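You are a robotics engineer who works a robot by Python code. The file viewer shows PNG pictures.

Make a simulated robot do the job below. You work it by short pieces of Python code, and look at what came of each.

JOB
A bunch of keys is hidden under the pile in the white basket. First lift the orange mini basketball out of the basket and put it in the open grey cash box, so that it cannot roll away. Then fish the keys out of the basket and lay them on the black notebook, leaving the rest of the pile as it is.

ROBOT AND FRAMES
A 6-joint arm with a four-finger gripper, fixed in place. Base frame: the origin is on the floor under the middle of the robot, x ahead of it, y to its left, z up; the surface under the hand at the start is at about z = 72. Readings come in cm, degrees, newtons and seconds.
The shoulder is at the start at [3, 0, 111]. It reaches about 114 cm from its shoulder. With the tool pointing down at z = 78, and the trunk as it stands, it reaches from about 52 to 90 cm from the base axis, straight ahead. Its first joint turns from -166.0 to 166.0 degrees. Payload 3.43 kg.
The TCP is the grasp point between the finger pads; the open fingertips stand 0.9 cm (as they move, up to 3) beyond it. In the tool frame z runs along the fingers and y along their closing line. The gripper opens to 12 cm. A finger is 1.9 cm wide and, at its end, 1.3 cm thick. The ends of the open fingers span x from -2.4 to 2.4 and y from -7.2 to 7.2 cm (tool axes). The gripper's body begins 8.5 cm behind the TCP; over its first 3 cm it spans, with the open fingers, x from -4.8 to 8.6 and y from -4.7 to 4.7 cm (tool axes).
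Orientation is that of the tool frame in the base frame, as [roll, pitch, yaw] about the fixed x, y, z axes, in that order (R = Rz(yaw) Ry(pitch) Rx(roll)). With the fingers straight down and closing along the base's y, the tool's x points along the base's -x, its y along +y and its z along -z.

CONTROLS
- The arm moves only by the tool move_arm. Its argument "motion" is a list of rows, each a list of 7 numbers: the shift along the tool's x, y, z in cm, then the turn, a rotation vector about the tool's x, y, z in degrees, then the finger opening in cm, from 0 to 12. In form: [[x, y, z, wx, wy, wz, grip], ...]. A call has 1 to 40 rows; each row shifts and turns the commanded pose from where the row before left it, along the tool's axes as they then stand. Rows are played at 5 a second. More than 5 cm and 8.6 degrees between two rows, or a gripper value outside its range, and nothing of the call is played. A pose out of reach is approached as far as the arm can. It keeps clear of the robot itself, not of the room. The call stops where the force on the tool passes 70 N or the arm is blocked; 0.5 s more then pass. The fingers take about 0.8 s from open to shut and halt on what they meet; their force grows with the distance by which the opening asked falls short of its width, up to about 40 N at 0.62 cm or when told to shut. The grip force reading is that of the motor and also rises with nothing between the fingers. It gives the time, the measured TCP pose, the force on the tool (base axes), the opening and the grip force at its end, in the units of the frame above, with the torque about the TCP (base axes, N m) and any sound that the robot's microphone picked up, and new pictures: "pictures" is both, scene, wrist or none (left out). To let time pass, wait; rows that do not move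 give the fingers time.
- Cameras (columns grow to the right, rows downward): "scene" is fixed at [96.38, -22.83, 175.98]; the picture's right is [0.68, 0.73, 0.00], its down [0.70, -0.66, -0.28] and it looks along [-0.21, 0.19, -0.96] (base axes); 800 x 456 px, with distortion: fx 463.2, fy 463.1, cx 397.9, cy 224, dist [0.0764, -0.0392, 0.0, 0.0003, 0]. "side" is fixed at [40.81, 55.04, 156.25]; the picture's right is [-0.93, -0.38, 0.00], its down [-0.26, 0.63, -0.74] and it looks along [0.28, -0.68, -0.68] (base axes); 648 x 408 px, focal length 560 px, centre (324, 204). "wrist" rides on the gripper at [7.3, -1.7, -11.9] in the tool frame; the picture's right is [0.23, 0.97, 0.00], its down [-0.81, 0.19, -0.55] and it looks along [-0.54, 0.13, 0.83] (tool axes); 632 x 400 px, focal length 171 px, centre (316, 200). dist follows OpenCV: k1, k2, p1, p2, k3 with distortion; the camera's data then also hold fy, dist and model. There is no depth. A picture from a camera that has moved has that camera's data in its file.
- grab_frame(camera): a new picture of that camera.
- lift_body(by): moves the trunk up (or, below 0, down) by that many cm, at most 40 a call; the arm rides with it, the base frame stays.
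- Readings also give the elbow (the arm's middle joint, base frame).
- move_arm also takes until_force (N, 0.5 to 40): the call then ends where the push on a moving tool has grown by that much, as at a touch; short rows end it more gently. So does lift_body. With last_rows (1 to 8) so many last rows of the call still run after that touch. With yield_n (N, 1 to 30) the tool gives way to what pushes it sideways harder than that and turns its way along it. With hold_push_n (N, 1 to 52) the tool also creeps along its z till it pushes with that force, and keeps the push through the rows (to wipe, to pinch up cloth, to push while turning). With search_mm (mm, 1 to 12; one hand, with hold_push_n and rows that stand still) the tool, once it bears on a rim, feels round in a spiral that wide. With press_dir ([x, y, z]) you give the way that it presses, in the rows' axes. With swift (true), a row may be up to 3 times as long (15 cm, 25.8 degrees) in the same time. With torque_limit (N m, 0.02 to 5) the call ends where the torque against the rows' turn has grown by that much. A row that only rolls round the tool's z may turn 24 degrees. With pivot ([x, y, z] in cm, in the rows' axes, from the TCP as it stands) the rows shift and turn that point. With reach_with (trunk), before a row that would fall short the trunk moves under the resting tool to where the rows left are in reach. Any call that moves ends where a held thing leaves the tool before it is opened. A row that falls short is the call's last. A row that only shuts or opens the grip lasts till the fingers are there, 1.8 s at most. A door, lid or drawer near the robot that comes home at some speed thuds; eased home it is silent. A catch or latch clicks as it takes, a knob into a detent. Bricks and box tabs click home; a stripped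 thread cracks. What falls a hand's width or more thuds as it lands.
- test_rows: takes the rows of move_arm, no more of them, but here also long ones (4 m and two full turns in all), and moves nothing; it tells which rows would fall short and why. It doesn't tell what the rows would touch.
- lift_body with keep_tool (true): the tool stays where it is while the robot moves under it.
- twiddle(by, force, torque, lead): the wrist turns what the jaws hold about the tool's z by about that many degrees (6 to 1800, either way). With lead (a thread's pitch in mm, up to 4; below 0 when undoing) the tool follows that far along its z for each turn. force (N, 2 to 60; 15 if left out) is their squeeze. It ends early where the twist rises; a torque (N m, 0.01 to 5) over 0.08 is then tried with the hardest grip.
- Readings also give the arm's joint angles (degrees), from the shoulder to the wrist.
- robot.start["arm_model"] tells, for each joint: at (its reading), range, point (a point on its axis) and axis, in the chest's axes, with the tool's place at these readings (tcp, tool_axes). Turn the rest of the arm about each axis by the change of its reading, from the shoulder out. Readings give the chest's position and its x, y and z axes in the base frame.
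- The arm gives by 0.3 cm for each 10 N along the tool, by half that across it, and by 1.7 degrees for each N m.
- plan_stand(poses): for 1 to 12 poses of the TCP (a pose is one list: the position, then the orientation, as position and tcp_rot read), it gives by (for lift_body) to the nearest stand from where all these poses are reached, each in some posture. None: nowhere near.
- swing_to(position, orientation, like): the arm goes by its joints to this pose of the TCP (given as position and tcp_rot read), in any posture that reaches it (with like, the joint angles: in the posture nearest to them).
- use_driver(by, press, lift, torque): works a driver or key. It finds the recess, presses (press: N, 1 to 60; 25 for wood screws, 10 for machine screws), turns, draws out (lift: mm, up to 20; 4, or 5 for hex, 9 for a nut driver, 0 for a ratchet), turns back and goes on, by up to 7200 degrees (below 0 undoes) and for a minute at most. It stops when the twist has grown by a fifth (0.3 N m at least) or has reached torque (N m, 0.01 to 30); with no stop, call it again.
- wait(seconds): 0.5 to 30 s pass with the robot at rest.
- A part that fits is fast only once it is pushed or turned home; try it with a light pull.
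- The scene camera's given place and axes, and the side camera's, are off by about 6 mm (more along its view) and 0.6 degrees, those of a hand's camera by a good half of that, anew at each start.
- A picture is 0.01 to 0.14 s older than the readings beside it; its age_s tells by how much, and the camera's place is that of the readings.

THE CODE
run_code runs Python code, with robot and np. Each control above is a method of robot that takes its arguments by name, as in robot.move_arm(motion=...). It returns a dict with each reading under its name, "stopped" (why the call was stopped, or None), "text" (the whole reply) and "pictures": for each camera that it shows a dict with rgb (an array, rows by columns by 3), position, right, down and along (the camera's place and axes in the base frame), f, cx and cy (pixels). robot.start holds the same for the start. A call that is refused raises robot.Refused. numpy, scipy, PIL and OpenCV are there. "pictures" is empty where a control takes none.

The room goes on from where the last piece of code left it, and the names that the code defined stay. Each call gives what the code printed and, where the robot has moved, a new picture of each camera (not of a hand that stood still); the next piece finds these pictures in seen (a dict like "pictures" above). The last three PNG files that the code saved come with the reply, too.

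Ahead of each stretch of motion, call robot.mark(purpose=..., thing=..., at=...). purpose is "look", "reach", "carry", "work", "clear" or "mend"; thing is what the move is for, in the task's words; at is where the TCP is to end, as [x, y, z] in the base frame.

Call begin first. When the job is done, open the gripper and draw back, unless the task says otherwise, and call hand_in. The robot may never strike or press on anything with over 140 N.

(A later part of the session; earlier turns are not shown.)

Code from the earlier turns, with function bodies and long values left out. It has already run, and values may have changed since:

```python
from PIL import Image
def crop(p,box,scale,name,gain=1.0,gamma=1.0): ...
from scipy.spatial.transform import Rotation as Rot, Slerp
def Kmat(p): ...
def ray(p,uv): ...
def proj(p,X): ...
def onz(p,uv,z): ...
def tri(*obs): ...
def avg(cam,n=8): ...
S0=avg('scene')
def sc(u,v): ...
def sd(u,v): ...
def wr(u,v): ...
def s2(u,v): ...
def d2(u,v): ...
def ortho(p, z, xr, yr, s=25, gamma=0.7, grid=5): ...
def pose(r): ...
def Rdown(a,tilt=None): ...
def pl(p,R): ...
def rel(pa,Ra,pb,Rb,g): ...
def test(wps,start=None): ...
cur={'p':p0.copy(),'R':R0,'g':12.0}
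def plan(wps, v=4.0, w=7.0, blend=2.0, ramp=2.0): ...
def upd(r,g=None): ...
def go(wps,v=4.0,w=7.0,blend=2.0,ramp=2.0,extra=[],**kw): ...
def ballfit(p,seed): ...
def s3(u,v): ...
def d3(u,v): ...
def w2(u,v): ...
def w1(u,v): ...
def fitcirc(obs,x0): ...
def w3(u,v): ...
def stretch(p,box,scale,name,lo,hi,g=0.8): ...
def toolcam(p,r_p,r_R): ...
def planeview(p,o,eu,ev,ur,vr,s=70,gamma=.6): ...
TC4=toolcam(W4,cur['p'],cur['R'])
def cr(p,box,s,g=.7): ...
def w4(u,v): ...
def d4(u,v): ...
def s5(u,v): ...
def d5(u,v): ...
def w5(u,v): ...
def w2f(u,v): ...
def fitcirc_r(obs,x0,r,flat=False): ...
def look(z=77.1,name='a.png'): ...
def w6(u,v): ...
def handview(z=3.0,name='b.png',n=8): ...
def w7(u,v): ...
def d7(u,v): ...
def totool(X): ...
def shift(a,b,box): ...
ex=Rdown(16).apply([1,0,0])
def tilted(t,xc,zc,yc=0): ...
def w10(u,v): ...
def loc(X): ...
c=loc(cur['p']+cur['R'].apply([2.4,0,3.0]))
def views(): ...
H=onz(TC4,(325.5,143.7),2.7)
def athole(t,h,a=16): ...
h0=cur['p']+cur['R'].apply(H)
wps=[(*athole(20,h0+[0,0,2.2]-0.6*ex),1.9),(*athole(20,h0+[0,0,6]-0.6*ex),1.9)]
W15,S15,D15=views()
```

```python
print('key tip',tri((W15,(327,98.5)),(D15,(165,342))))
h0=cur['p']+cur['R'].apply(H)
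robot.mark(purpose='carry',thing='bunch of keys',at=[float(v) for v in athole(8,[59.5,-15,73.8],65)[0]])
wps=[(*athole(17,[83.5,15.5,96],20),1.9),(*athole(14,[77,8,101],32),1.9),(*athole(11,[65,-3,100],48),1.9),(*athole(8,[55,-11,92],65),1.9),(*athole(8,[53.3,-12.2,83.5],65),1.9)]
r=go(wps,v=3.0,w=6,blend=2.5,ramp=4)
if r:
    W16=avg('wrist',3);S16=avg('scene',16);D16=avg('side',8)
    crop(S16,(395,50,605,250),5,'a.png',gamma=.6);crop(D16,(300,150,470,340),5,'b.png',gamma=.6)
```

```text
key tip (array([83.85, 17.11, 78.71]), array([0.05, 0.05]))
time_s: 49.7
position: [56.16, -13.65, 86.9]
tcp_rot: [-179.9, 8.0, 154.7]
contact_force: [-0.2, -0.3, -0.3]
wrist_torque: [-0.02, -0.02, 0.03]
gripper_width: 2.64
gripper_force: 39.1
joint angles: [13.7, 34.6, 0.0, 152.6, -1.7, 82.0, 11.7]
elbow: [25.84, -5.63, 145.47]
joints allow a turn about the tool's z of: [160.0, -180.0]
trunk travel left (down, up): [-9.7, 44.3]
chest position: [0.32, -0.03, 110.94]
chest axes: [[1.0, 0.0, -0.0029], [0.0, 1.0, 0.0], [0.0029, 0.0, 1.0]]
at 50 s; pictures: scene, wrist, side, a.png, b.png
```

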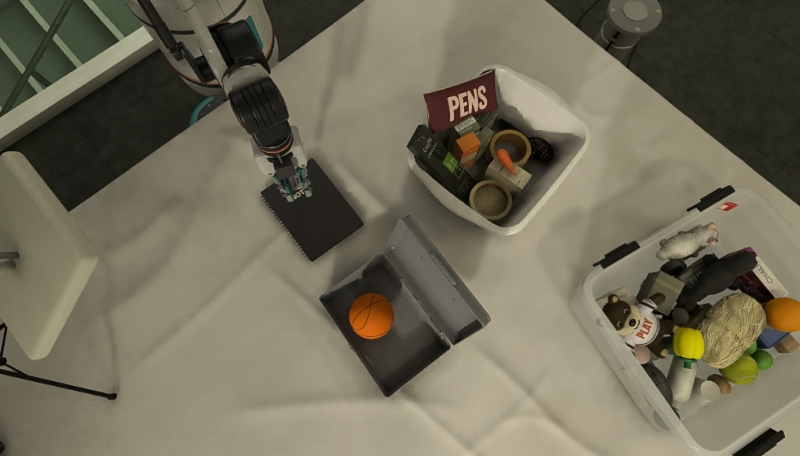

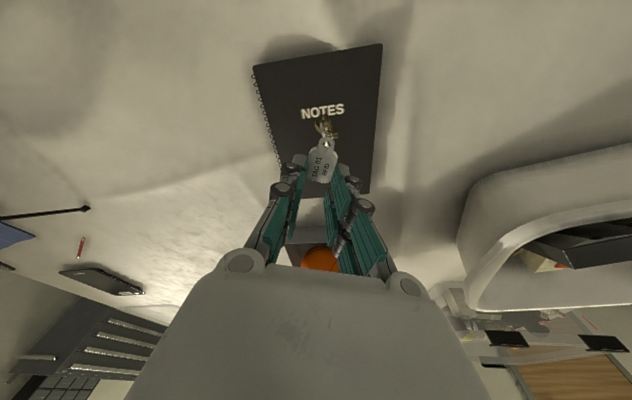

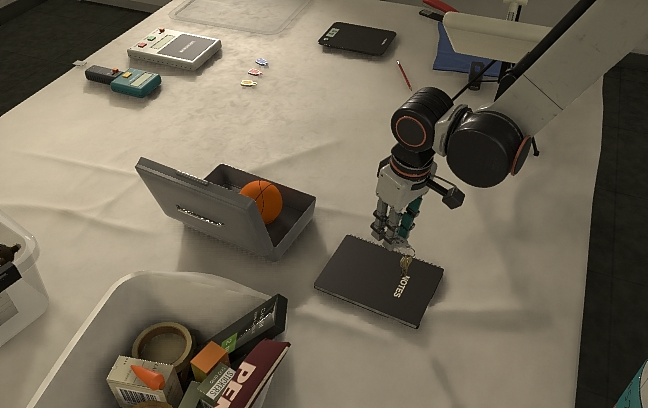

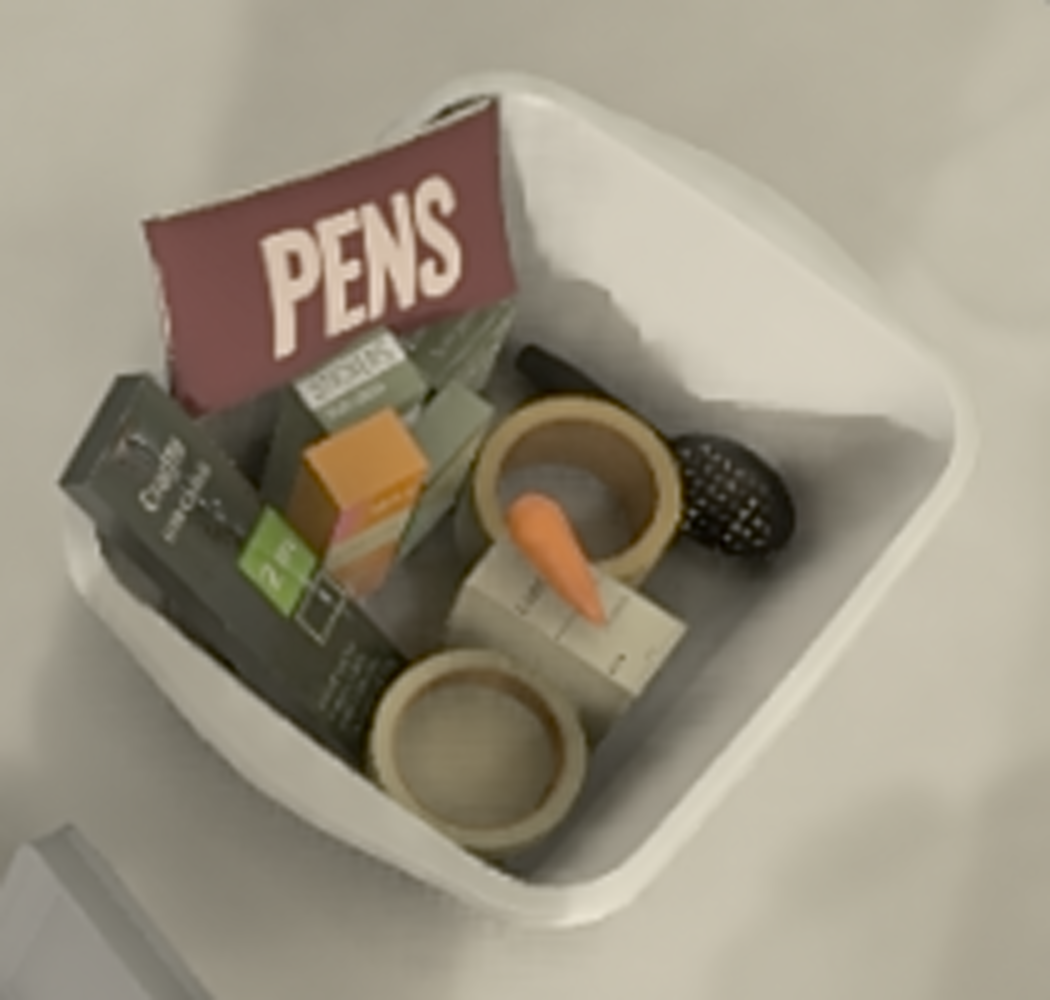

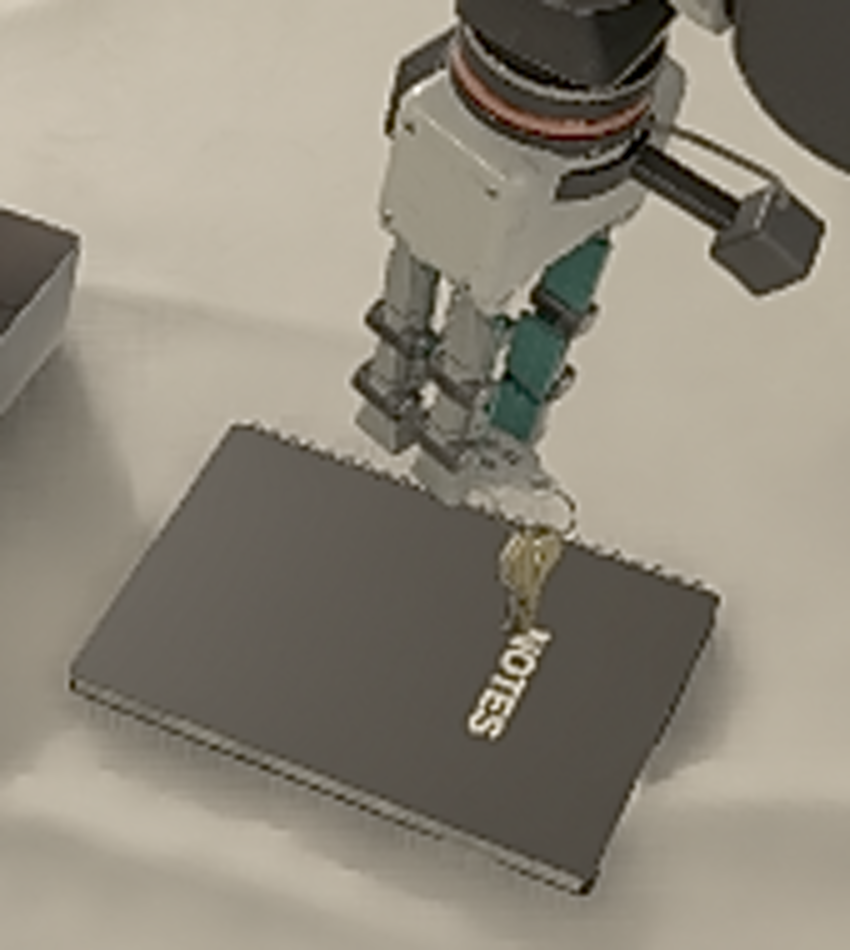

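```python
print(tri((W16,(382.5,43)),(S0,(312,158)),(D16,(417.5,327))),tri((W16,(252,66)),(S0,(261,193)),(D16,(444,269))))
wps=[(*athole(8,[53.8,-12.4,80.6],65),1.9),(*athole(8,[56.6,-13.6,78.4],65),1.9),(*athole(7,[58.6,-14.5,75.6],65),1.9)]
r=go(wps,v=1.0,w=3,blend=1,ramp=1)
if r and r['stopped'] is None and r['contact_force'][2]<3:
    r=go([(*athole(7,[59.4,-14.9,74.0],65),1.9),(*athole(7,[59.5,-14.9,72.4],65),1.9)],v=0.3,ramp=0,blend=.3,until_force=3)
W17=avg('wrist',3);D17=avg('side',8)
crop(W17,(240,70,400,220),6,'a.png',gamma=.6);crop(D17,(300,200,470,340),6,'b.png',gamma=.6)
```

```text
(array([47.77, -5.44, 72.55]), array([0.45, 0.29, 0.35])) (array([ 46.56, -20.14,  72.67]), array([0.54, 0.17, 0.45]))
time_s: 52.5
position: [61.44, -16.02, 78.74]
tcp_rot: [-179.9, 7.3, 155.1]
contact_force: [-0.2, -0.2, -1.1]
wrist_torque: [0.02, -0.05, 0.03]
gripper_width: 2.64
gripper_force: 39.1
joint angles: [15.0, 49.3, 0.0, 155.9, -1.2, 82.5, 9.9]
elbow: [33.38, -8.01, 138.03]
joints allow a turn about the tool's z of: [160.0, -180.0]
trunk travel left (down, up): [-9.7, 44.3]
chest position: [0.32, 0.02, 111.0]
chest axes: [[1.0, 0.0, -0.0034], [0.0, 1.0, 0.0002], [0.0034, -0.0002, 1.0]]
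time_s: 55.1
position: [62.51, -16.45, 76.47]
tcp_rot: [-179.9, 6.9, 155.2]
contact_force: [-0.4, -1.1, 1.2]
wrist_torque: [-0.04, 0.07, 0.0]
gripper_width: 2.64
gripper_force: 38.8
joint angles: [15.1, 52.9, 0.0, 156.5, -1.1, 83.1, 9.7]
elbow: [34.93, -8.63, 136.04]
joints allow a turn about the tool's z of: [160.0, -180.0]
trunk travel left (down, up): [-9.7, 44.3]
chest position: [0.31, 0.02, 111.0]
chest axes: [[1.0, 0.0, -0.0033], [0.0, 1.0, 0.0003], [0.0033, -0.0003, 1.0]]
stopped in row 10: the force on the tool changed by as much as was asked; the commanded pose now lies on the row's line, as far along as the tool got
at 55 s; pictures: scene, wrist, side, a.png, b.png
```

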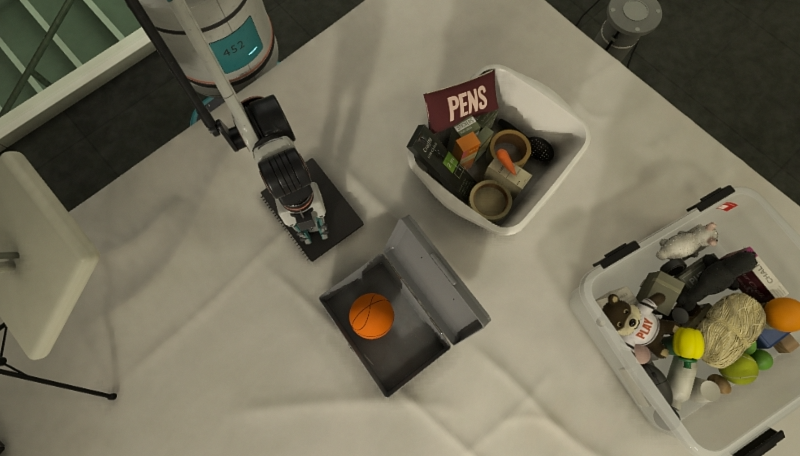

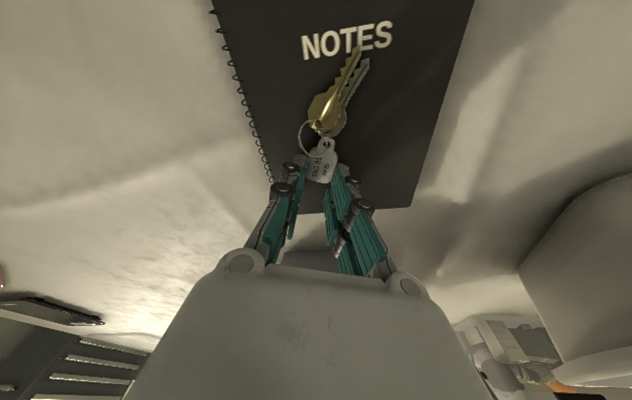

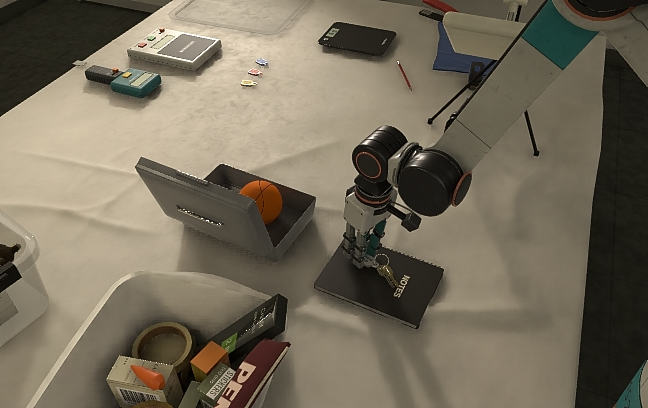

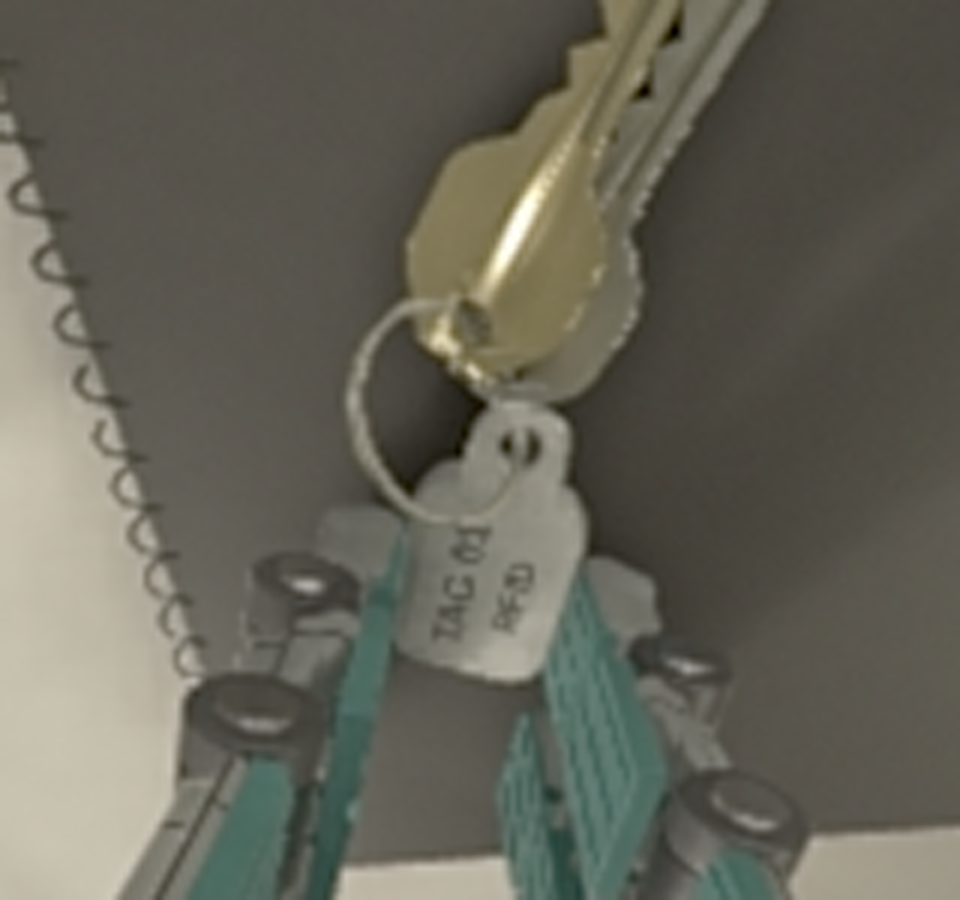

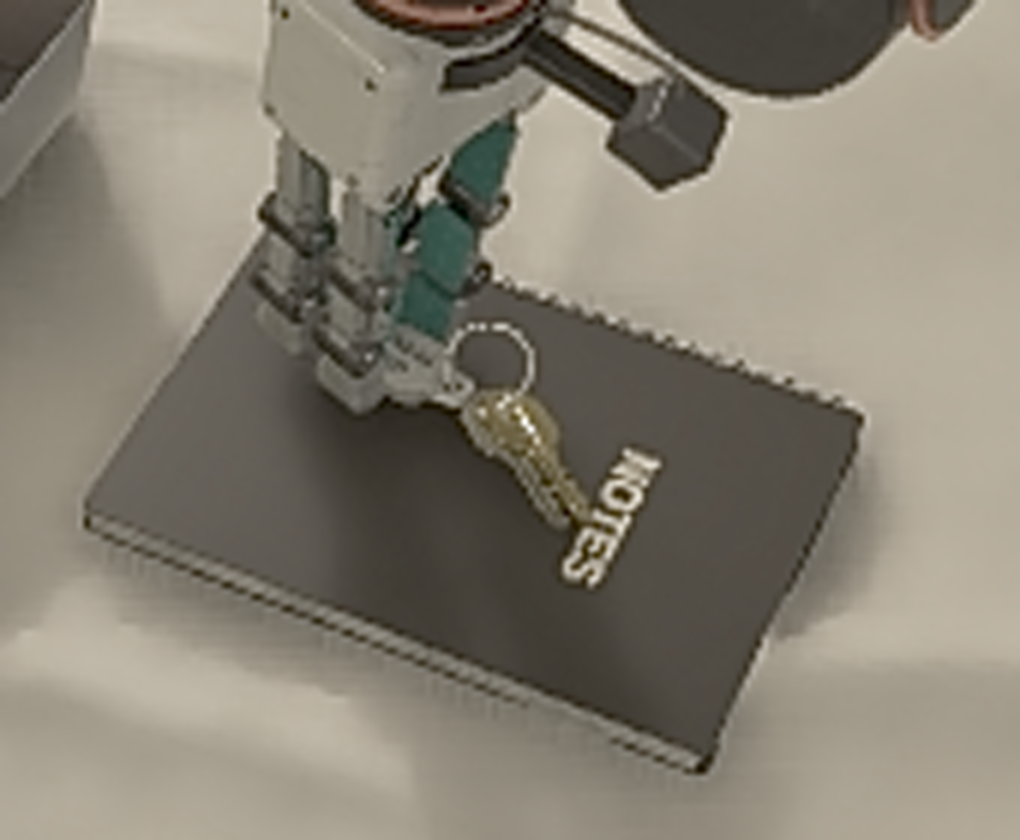

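```python
def s16(u,v): return (395+(u+.5)/5-.5,50+(v+.5)/5-.5)
crop(S16,(480,85,590,195),10,'a.png',gamma=.5)
crop(S0,(480,75,590,185),10,'b.png',gamma=.5)
Image.fromarray(np.hstack([ortho(S16,z,(64,96),(18,44),s=22,gamma=.55,grid=2) for z in (73,77.3,85)])).save('c.png')
# scene camera check on things whose place the hand has measured
p15=np.array([85.09,14.22,89.52]);R15=Rot.from_euler('xyz',[180,19.8,106],degrees=True)
def sv(u,v): return (450+(u+.5)/9-.5,130+(v+.5)/9-.5)
for X,uv in((p15+R15.apply(H),sv(417,472)),(p15+R15.apply([-2.4,1.3,2.9]),sv(355,718)),(p15+R15.apply([-2.4,-1.3,2.9]),sv(248,657))):
    print(X,onz(S15,uv,X[2])-X)
for n,uv,z in[('handle end',(518,353),73),('head tip',(788,540),73.3),('head c',(735,495),73.5),('tape2',(578,495),77.3)]:print(n,onz(S16,s16(*uv),z))
for z in (83,84,85,86,87):print(z,onz(S0,sc(688,190),z),onz(S0,sc(652,245),z-2.7))
for z in (73,75,77):print(z,onz(S0,sc(565,400),z))
```

```text
[84.54 16.69 85.74] [-0.25 -0.25  0.  ]
[87.23 11.46 87.6 ] [ 0.41 -1.09  0.  ]
[84.73 10.75 87.6 ] [ 0.28 -1.06  0.  ]
handle end [71.72 34.19 73.  ]
head tip [87.49 36.07 73.3 ]
head c [84.21 35.9  73.5 ]
tape2 [79.7  28.51 77.3 ]
83 [75.37 39.95 83.  ] [75.56 38.48 80.3 ]
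84 [75.6  39.28 84.  ] [75.78 37.84 81.3 ]
85 [75.82 38.6  85.  ] [75.99 37.2  82.3 ]
86 [76.05 37.93 86.  ] [76.21 36.56 83.3 ]
87 [76.27 37.25 87.  ] [76.43 35.92 84.3 ]
73 [76.82 33.89 73.  ]
75 [77.2  32.79 75.  ]
77 [77.58 31.68 77.  ]
at 55 s; pictures: a.png, b.png, c.png
```

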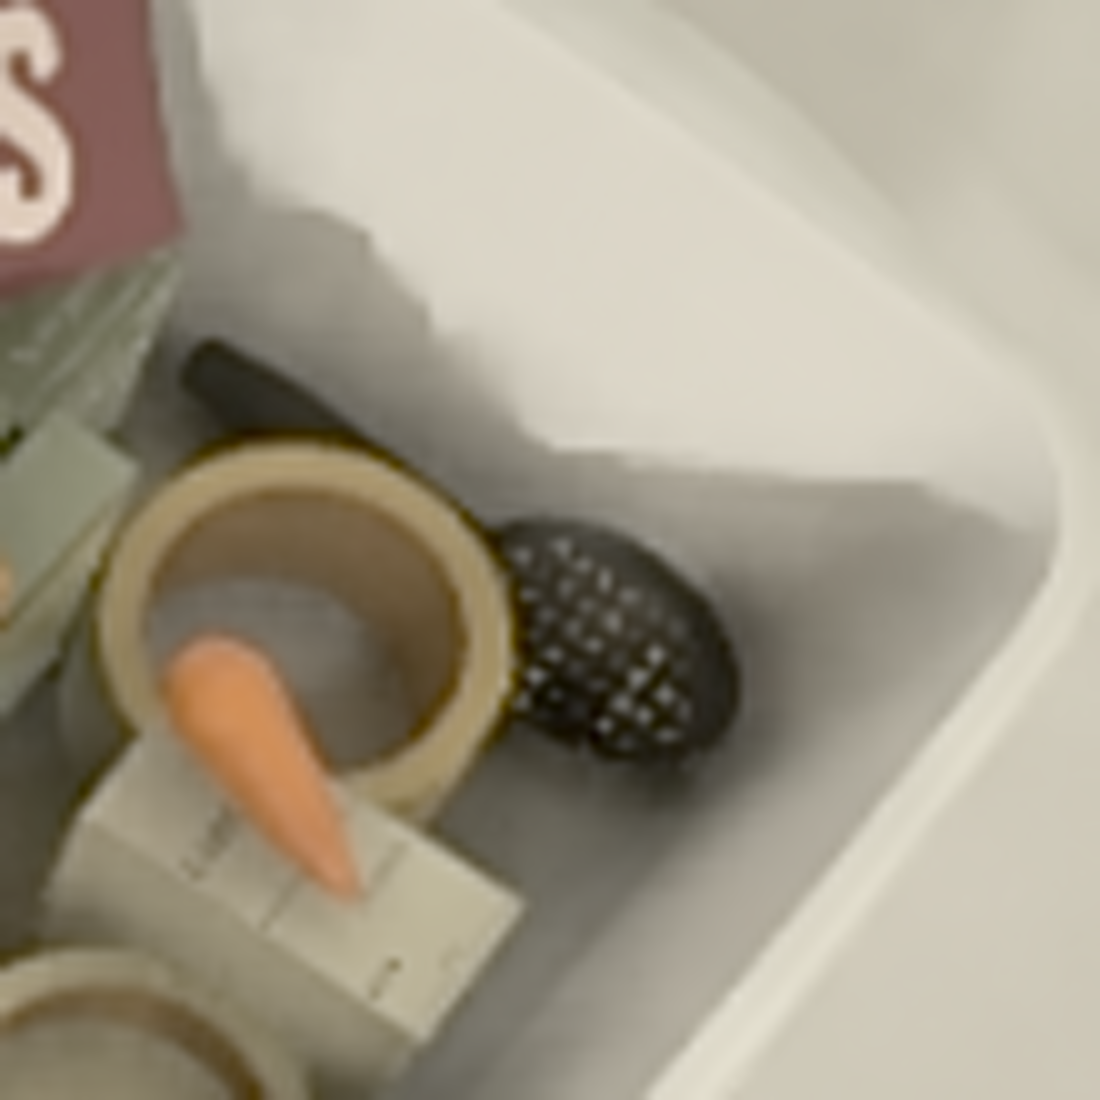

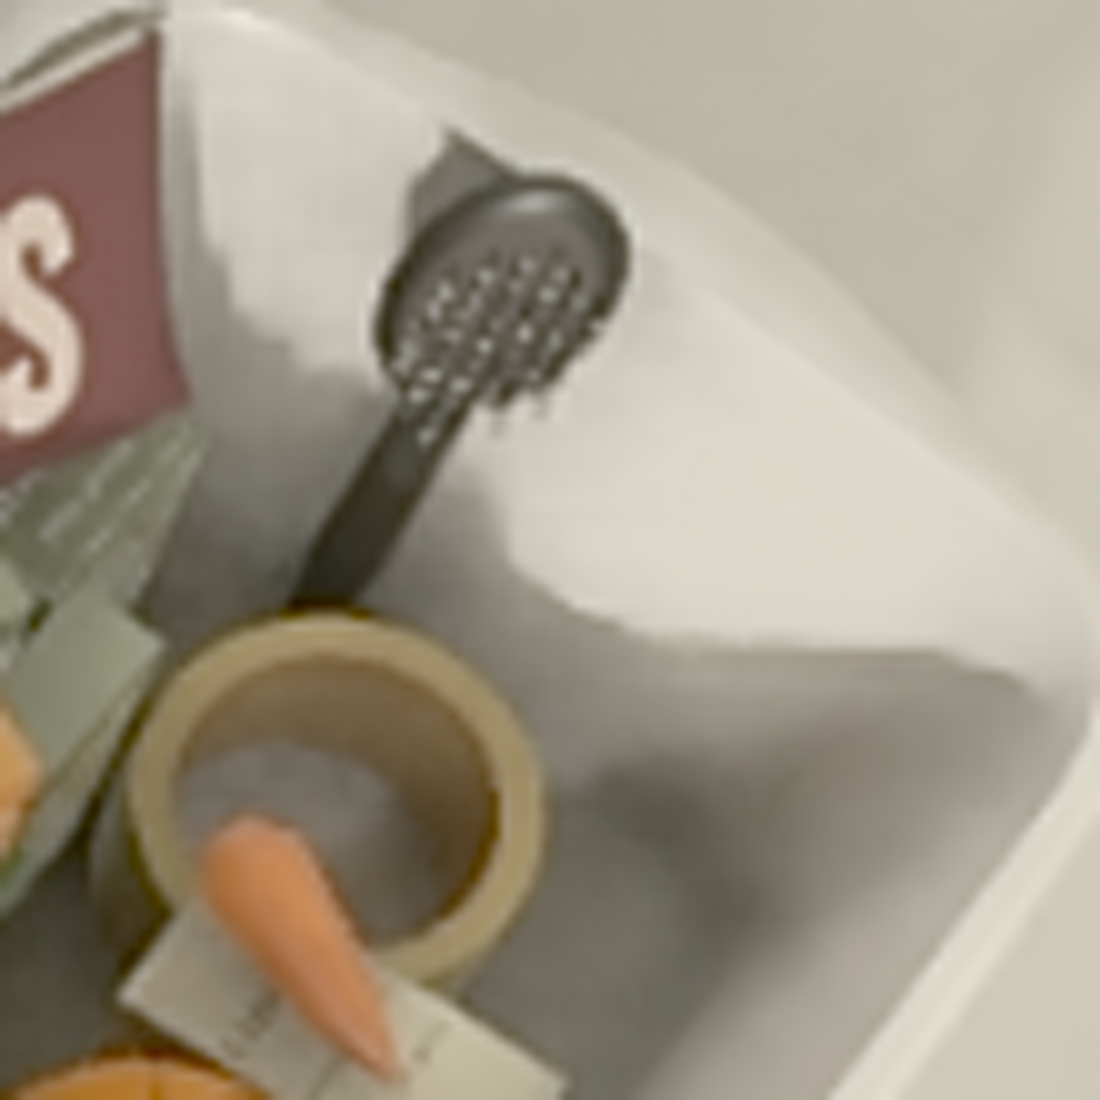

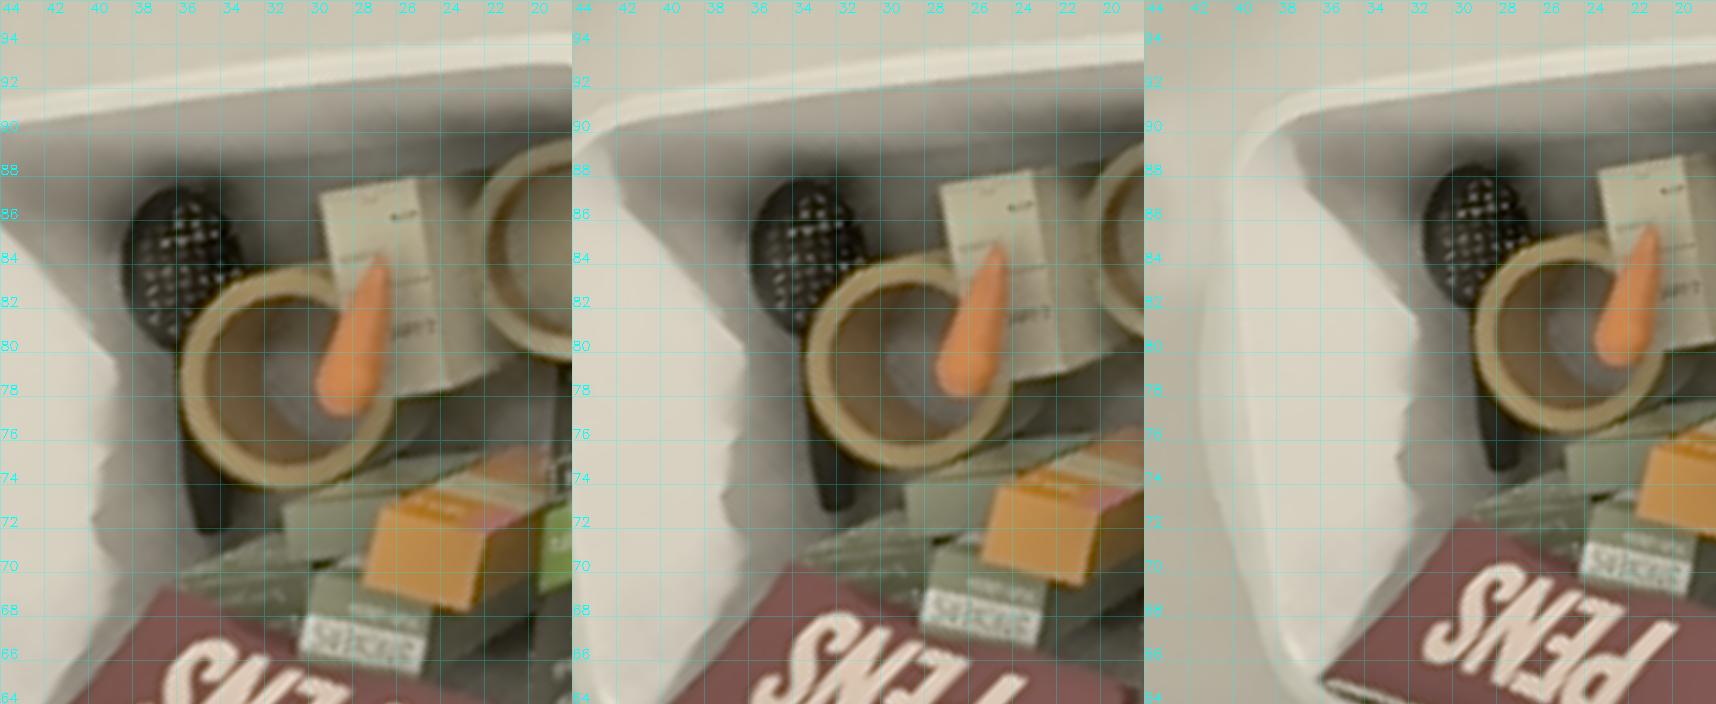

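```python
def RT(a,t): return Rdown(a)*Rot.from_rotvec([0,-t,0],degrees=True)
robot.mark(purpose='clear',thing='bunch of keys',at=[62.5,-16.4,84])
r=robot.move_arm(motion=[[0,0,0,0,0,0,4.6]]);upd(r,4.6)
r=go([(cur['p']+[0.3,0,7.5],cur['R'],4.6)],v=2.5,ramp=1)
robot.mark(purpose='mend',thing='hairbrush from the pile',at=[73.5,34.5,76])
r=go([([64.5,-8,97],RT(72,2),4.6),([71,20,101],RT(88,-10),4.6),([74.5,32.5,95],RT(96,-15),4.6),([74.5,33.8,88.5],RT(96,-15),4.6)],v=3.8,ramp=3,blend=3)
if r:
    W18=avg('wrist',16);S18=avg('scene',8);D18=avg('side',8)
    crop(W18,(190,40,450,280),4,'a.png',gamma=.55);crop(D18,(300,220,470,340),6,'b.png',gamma=.6)
```

```text
time_s: 56.0
position: [62.51, -16.44, 76.46]
tcp_rot: [-179.9, 6.8, 155.2]
contact_force: [0.0, 1.3, 2.0]
mean force: [0.05, 0.47, 1.24]
wrist_torque: [0.01, 0.04, 0.01]
gripper_width: 4.59
gripper_force: 0.0
joint angles: [15.1, 52.9, 0.0, 156.4, -1.1, 83.2, 9.8]
elbow: [34.93, -8.63, 136.04]
joints allow a turn about the tool's z of: [160.0, -180.0]
trunk travel left (down, up): [-9.7, 44.3]
chest position: [0.31, 0.03, 111.0]
chest axes: [[1.0, 0.0, -0.0033], [0.0, 1.0, 0.0002], [0.0033, -0.0002, 1.0]]
time_s: 57.4
position: [62.68, -16.43, 83.92]
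tcp_rot: [-179.9, 6.9, 155.2]
contact_force: [-0.3, -0.1, 0.3]
wrist_torque: [-0.04, 0.01, 0.01]
gripper_width: 4.59
gripper_force: 0.0
joint angles: [15.1, 43.6, 0.0, 148.5, -1.1, 83.2, 9.8]
elbow: [30.49, -7.1, 140.99]
joints allow a turn about the tool's z of: [160.0, -180.0]
trunk travel left (down, up): [-9.7, 44.3]
chest position: [0.29, 0.03, 111.0]
chest axes: [[1.0, 0.0, -0.0032], [0.0, 1.0, 0.0002], [0.0032, -0.0002, 1.0]]
time_s: 62.6
position: [74.52, 33.63, 88.95]
tcp_rot: [179.7, -15.1, -173.8]
contact_force: [-0.2, 0.7, 0.5]
wrist_torque: [-0.02, -0.04, 0.02]
gripper_width: 4.59
gripper_force: 0.1
joint angles: [-23.8, 68.0, 0.0, 111.0, 4.9, 103.9, 18.2]
elbow: [38.26, 15.71, 126.33]
joints allow a turn about the tool's z of: [150.0, -190.0]
trunk travel left (down, up): [-9.7, 44.3]
chest position: [0.47, 0.23, 110.98]
chest axes: [[1.0, 0.0, -0.0041], [0.0, 1.0, -0.0022], [0.0041, 0.0022, 1.0]]
at 63 s; pictures: scene, wrist, side, a.png, b.png
```

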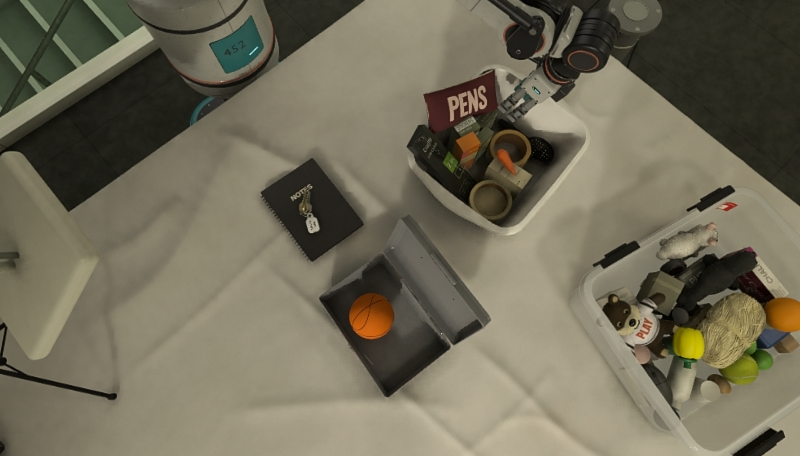

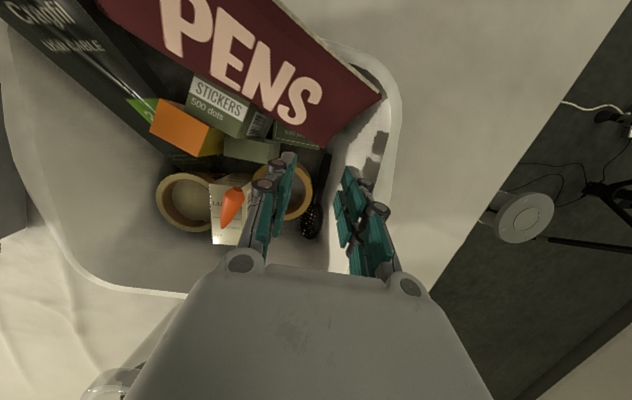

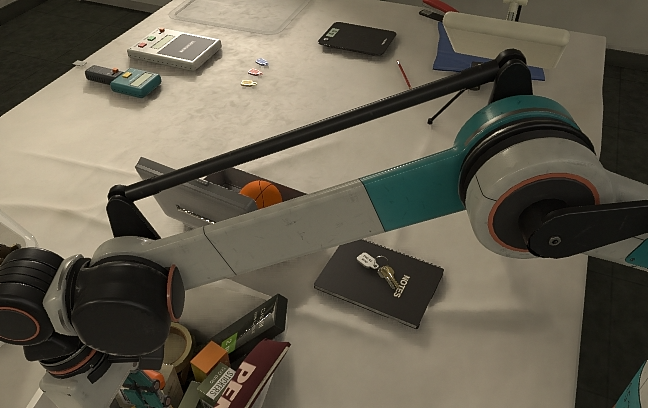

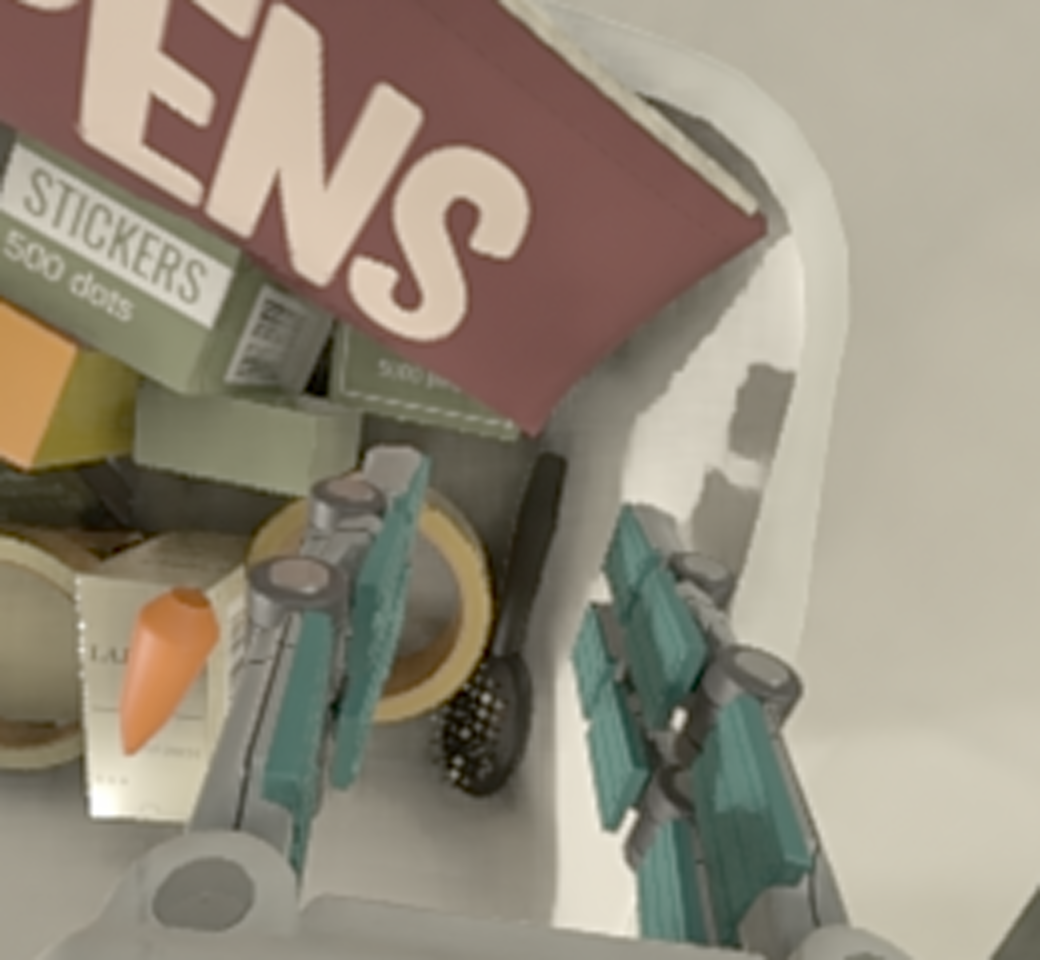

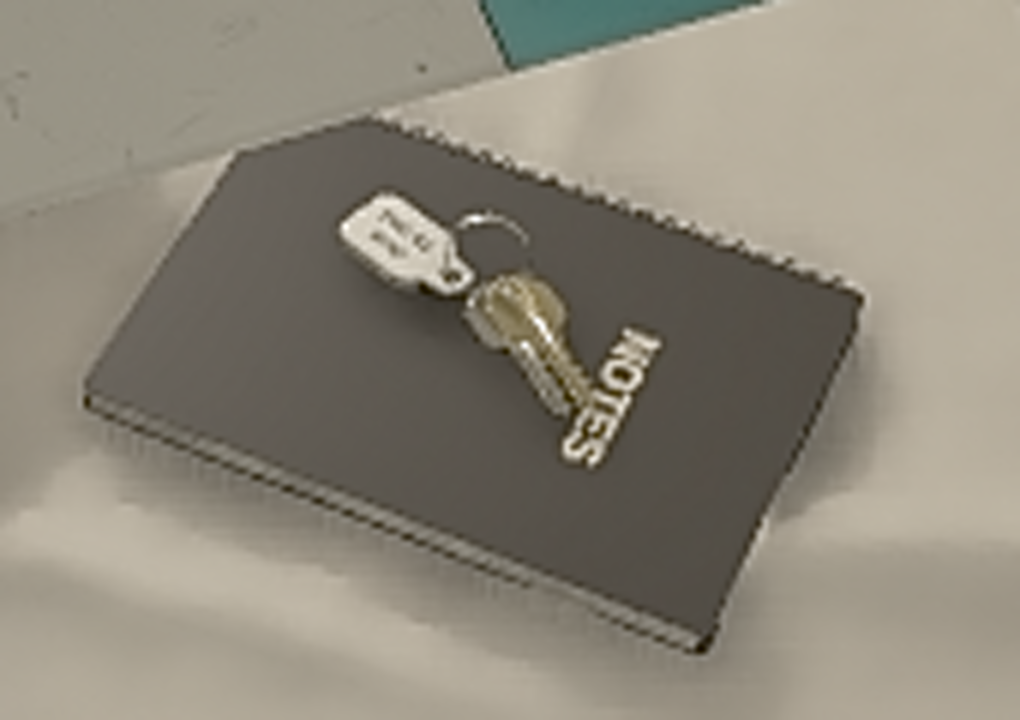

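```python
def w18(u,v): return (190+(u+.5)/4-.5,40+(v+.5)/4-.5)
def sa(u,v): return (480+(u+.5)/10-.5,85+(v+.5)/10-.5)
pts=[('handle end',(553,455),sa(197,360)),('head tip',(478,797),sa(725,715)),('PENS low corner',(534,436),sa(186,228)),('PENS top corner',(766,225),s16(497,98)),('green3 corner',(517,440),sa(178,262)),('pins corner',(303,495),sa(137,466)),('pins corner2',(318,420),sa(66,413)),('carrot tip',(128,755),sa(352,900)),('label c',(90,817),s16(637,698)),('stick c',(192,393),s16(425,386)),('orange c',(27,470),s16(427,468)),('orange c2',(77,348),s16(388,407))]
for n,a,b in pts: print(n,tri((W18,w18(*a)),(S16,b)))
oo=[(W18,w18(*u)) for u in [(250,560),(280,515),(440,505),(480,555),(494,610),(480,665),(440,708),(390,724)]]+[(S16,sa(*u)) for u in [(98,620),(135,515),(215,455),(310,440),(420,475),(495,560),(515,650),(480,750),(400,805)]]
print(fitcirc(oo,[80,29,77,0,0,4.8]))
W18=avg('wrist',30)
stretch(W18,(270,125,370,255),9,'a.png',0,110,.6)
Image.fromarray(np.hstack([ortho(W18,z,(62,94),(20,44),s=24,gamma=.5,grid=2) for z in (73,76.5,85)])).save('b.png')
```

```text
handle end (array([71.19, 36.43, 69.3 ]), array([0.13, 0.13]))
head tip (array([87.4 , 37.55, 72.51]), array([0.71, 0.71]))
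PENS low corner (array([70.57, 34.37, 77.28]), array([0.21, 0.21]))
PENS top corner (array([64.  , 37.88, 82.21]), array([0.21, 0.21]))
green3 corner (array([70.91, 33.91, 76.71]), array([0.2, 0.2]))
pins corner (array([74.65, 27.73, 79.75]), array([0.2, 0.2]))
pins corner2 (array([72.42, 27.63, 79.4 ]), array([0.07, 0.07]))
carrot tip (array([85.4 , 23.83, 79.51]), array([0.45, 0.45]))
label c (array([88.8 , 22.73, 78.92]), array([0.46, 0.46]))
stick c (array([72.46, 24.85, 82.47]), array([0.2, 0.2]))
orange c (array([75.54, 21.61, 83.42]), array([0.22, 0.22]))
orange c2 (array([72.27, 22.42, 83.43]), array([0.15, 0.15]))
(array([79.13, 30.53, 74.46, -0.12,  0.01,  5.06]), np.float64(0.2847838210977738))
at 63 s; pictures: a.png, b.png
```

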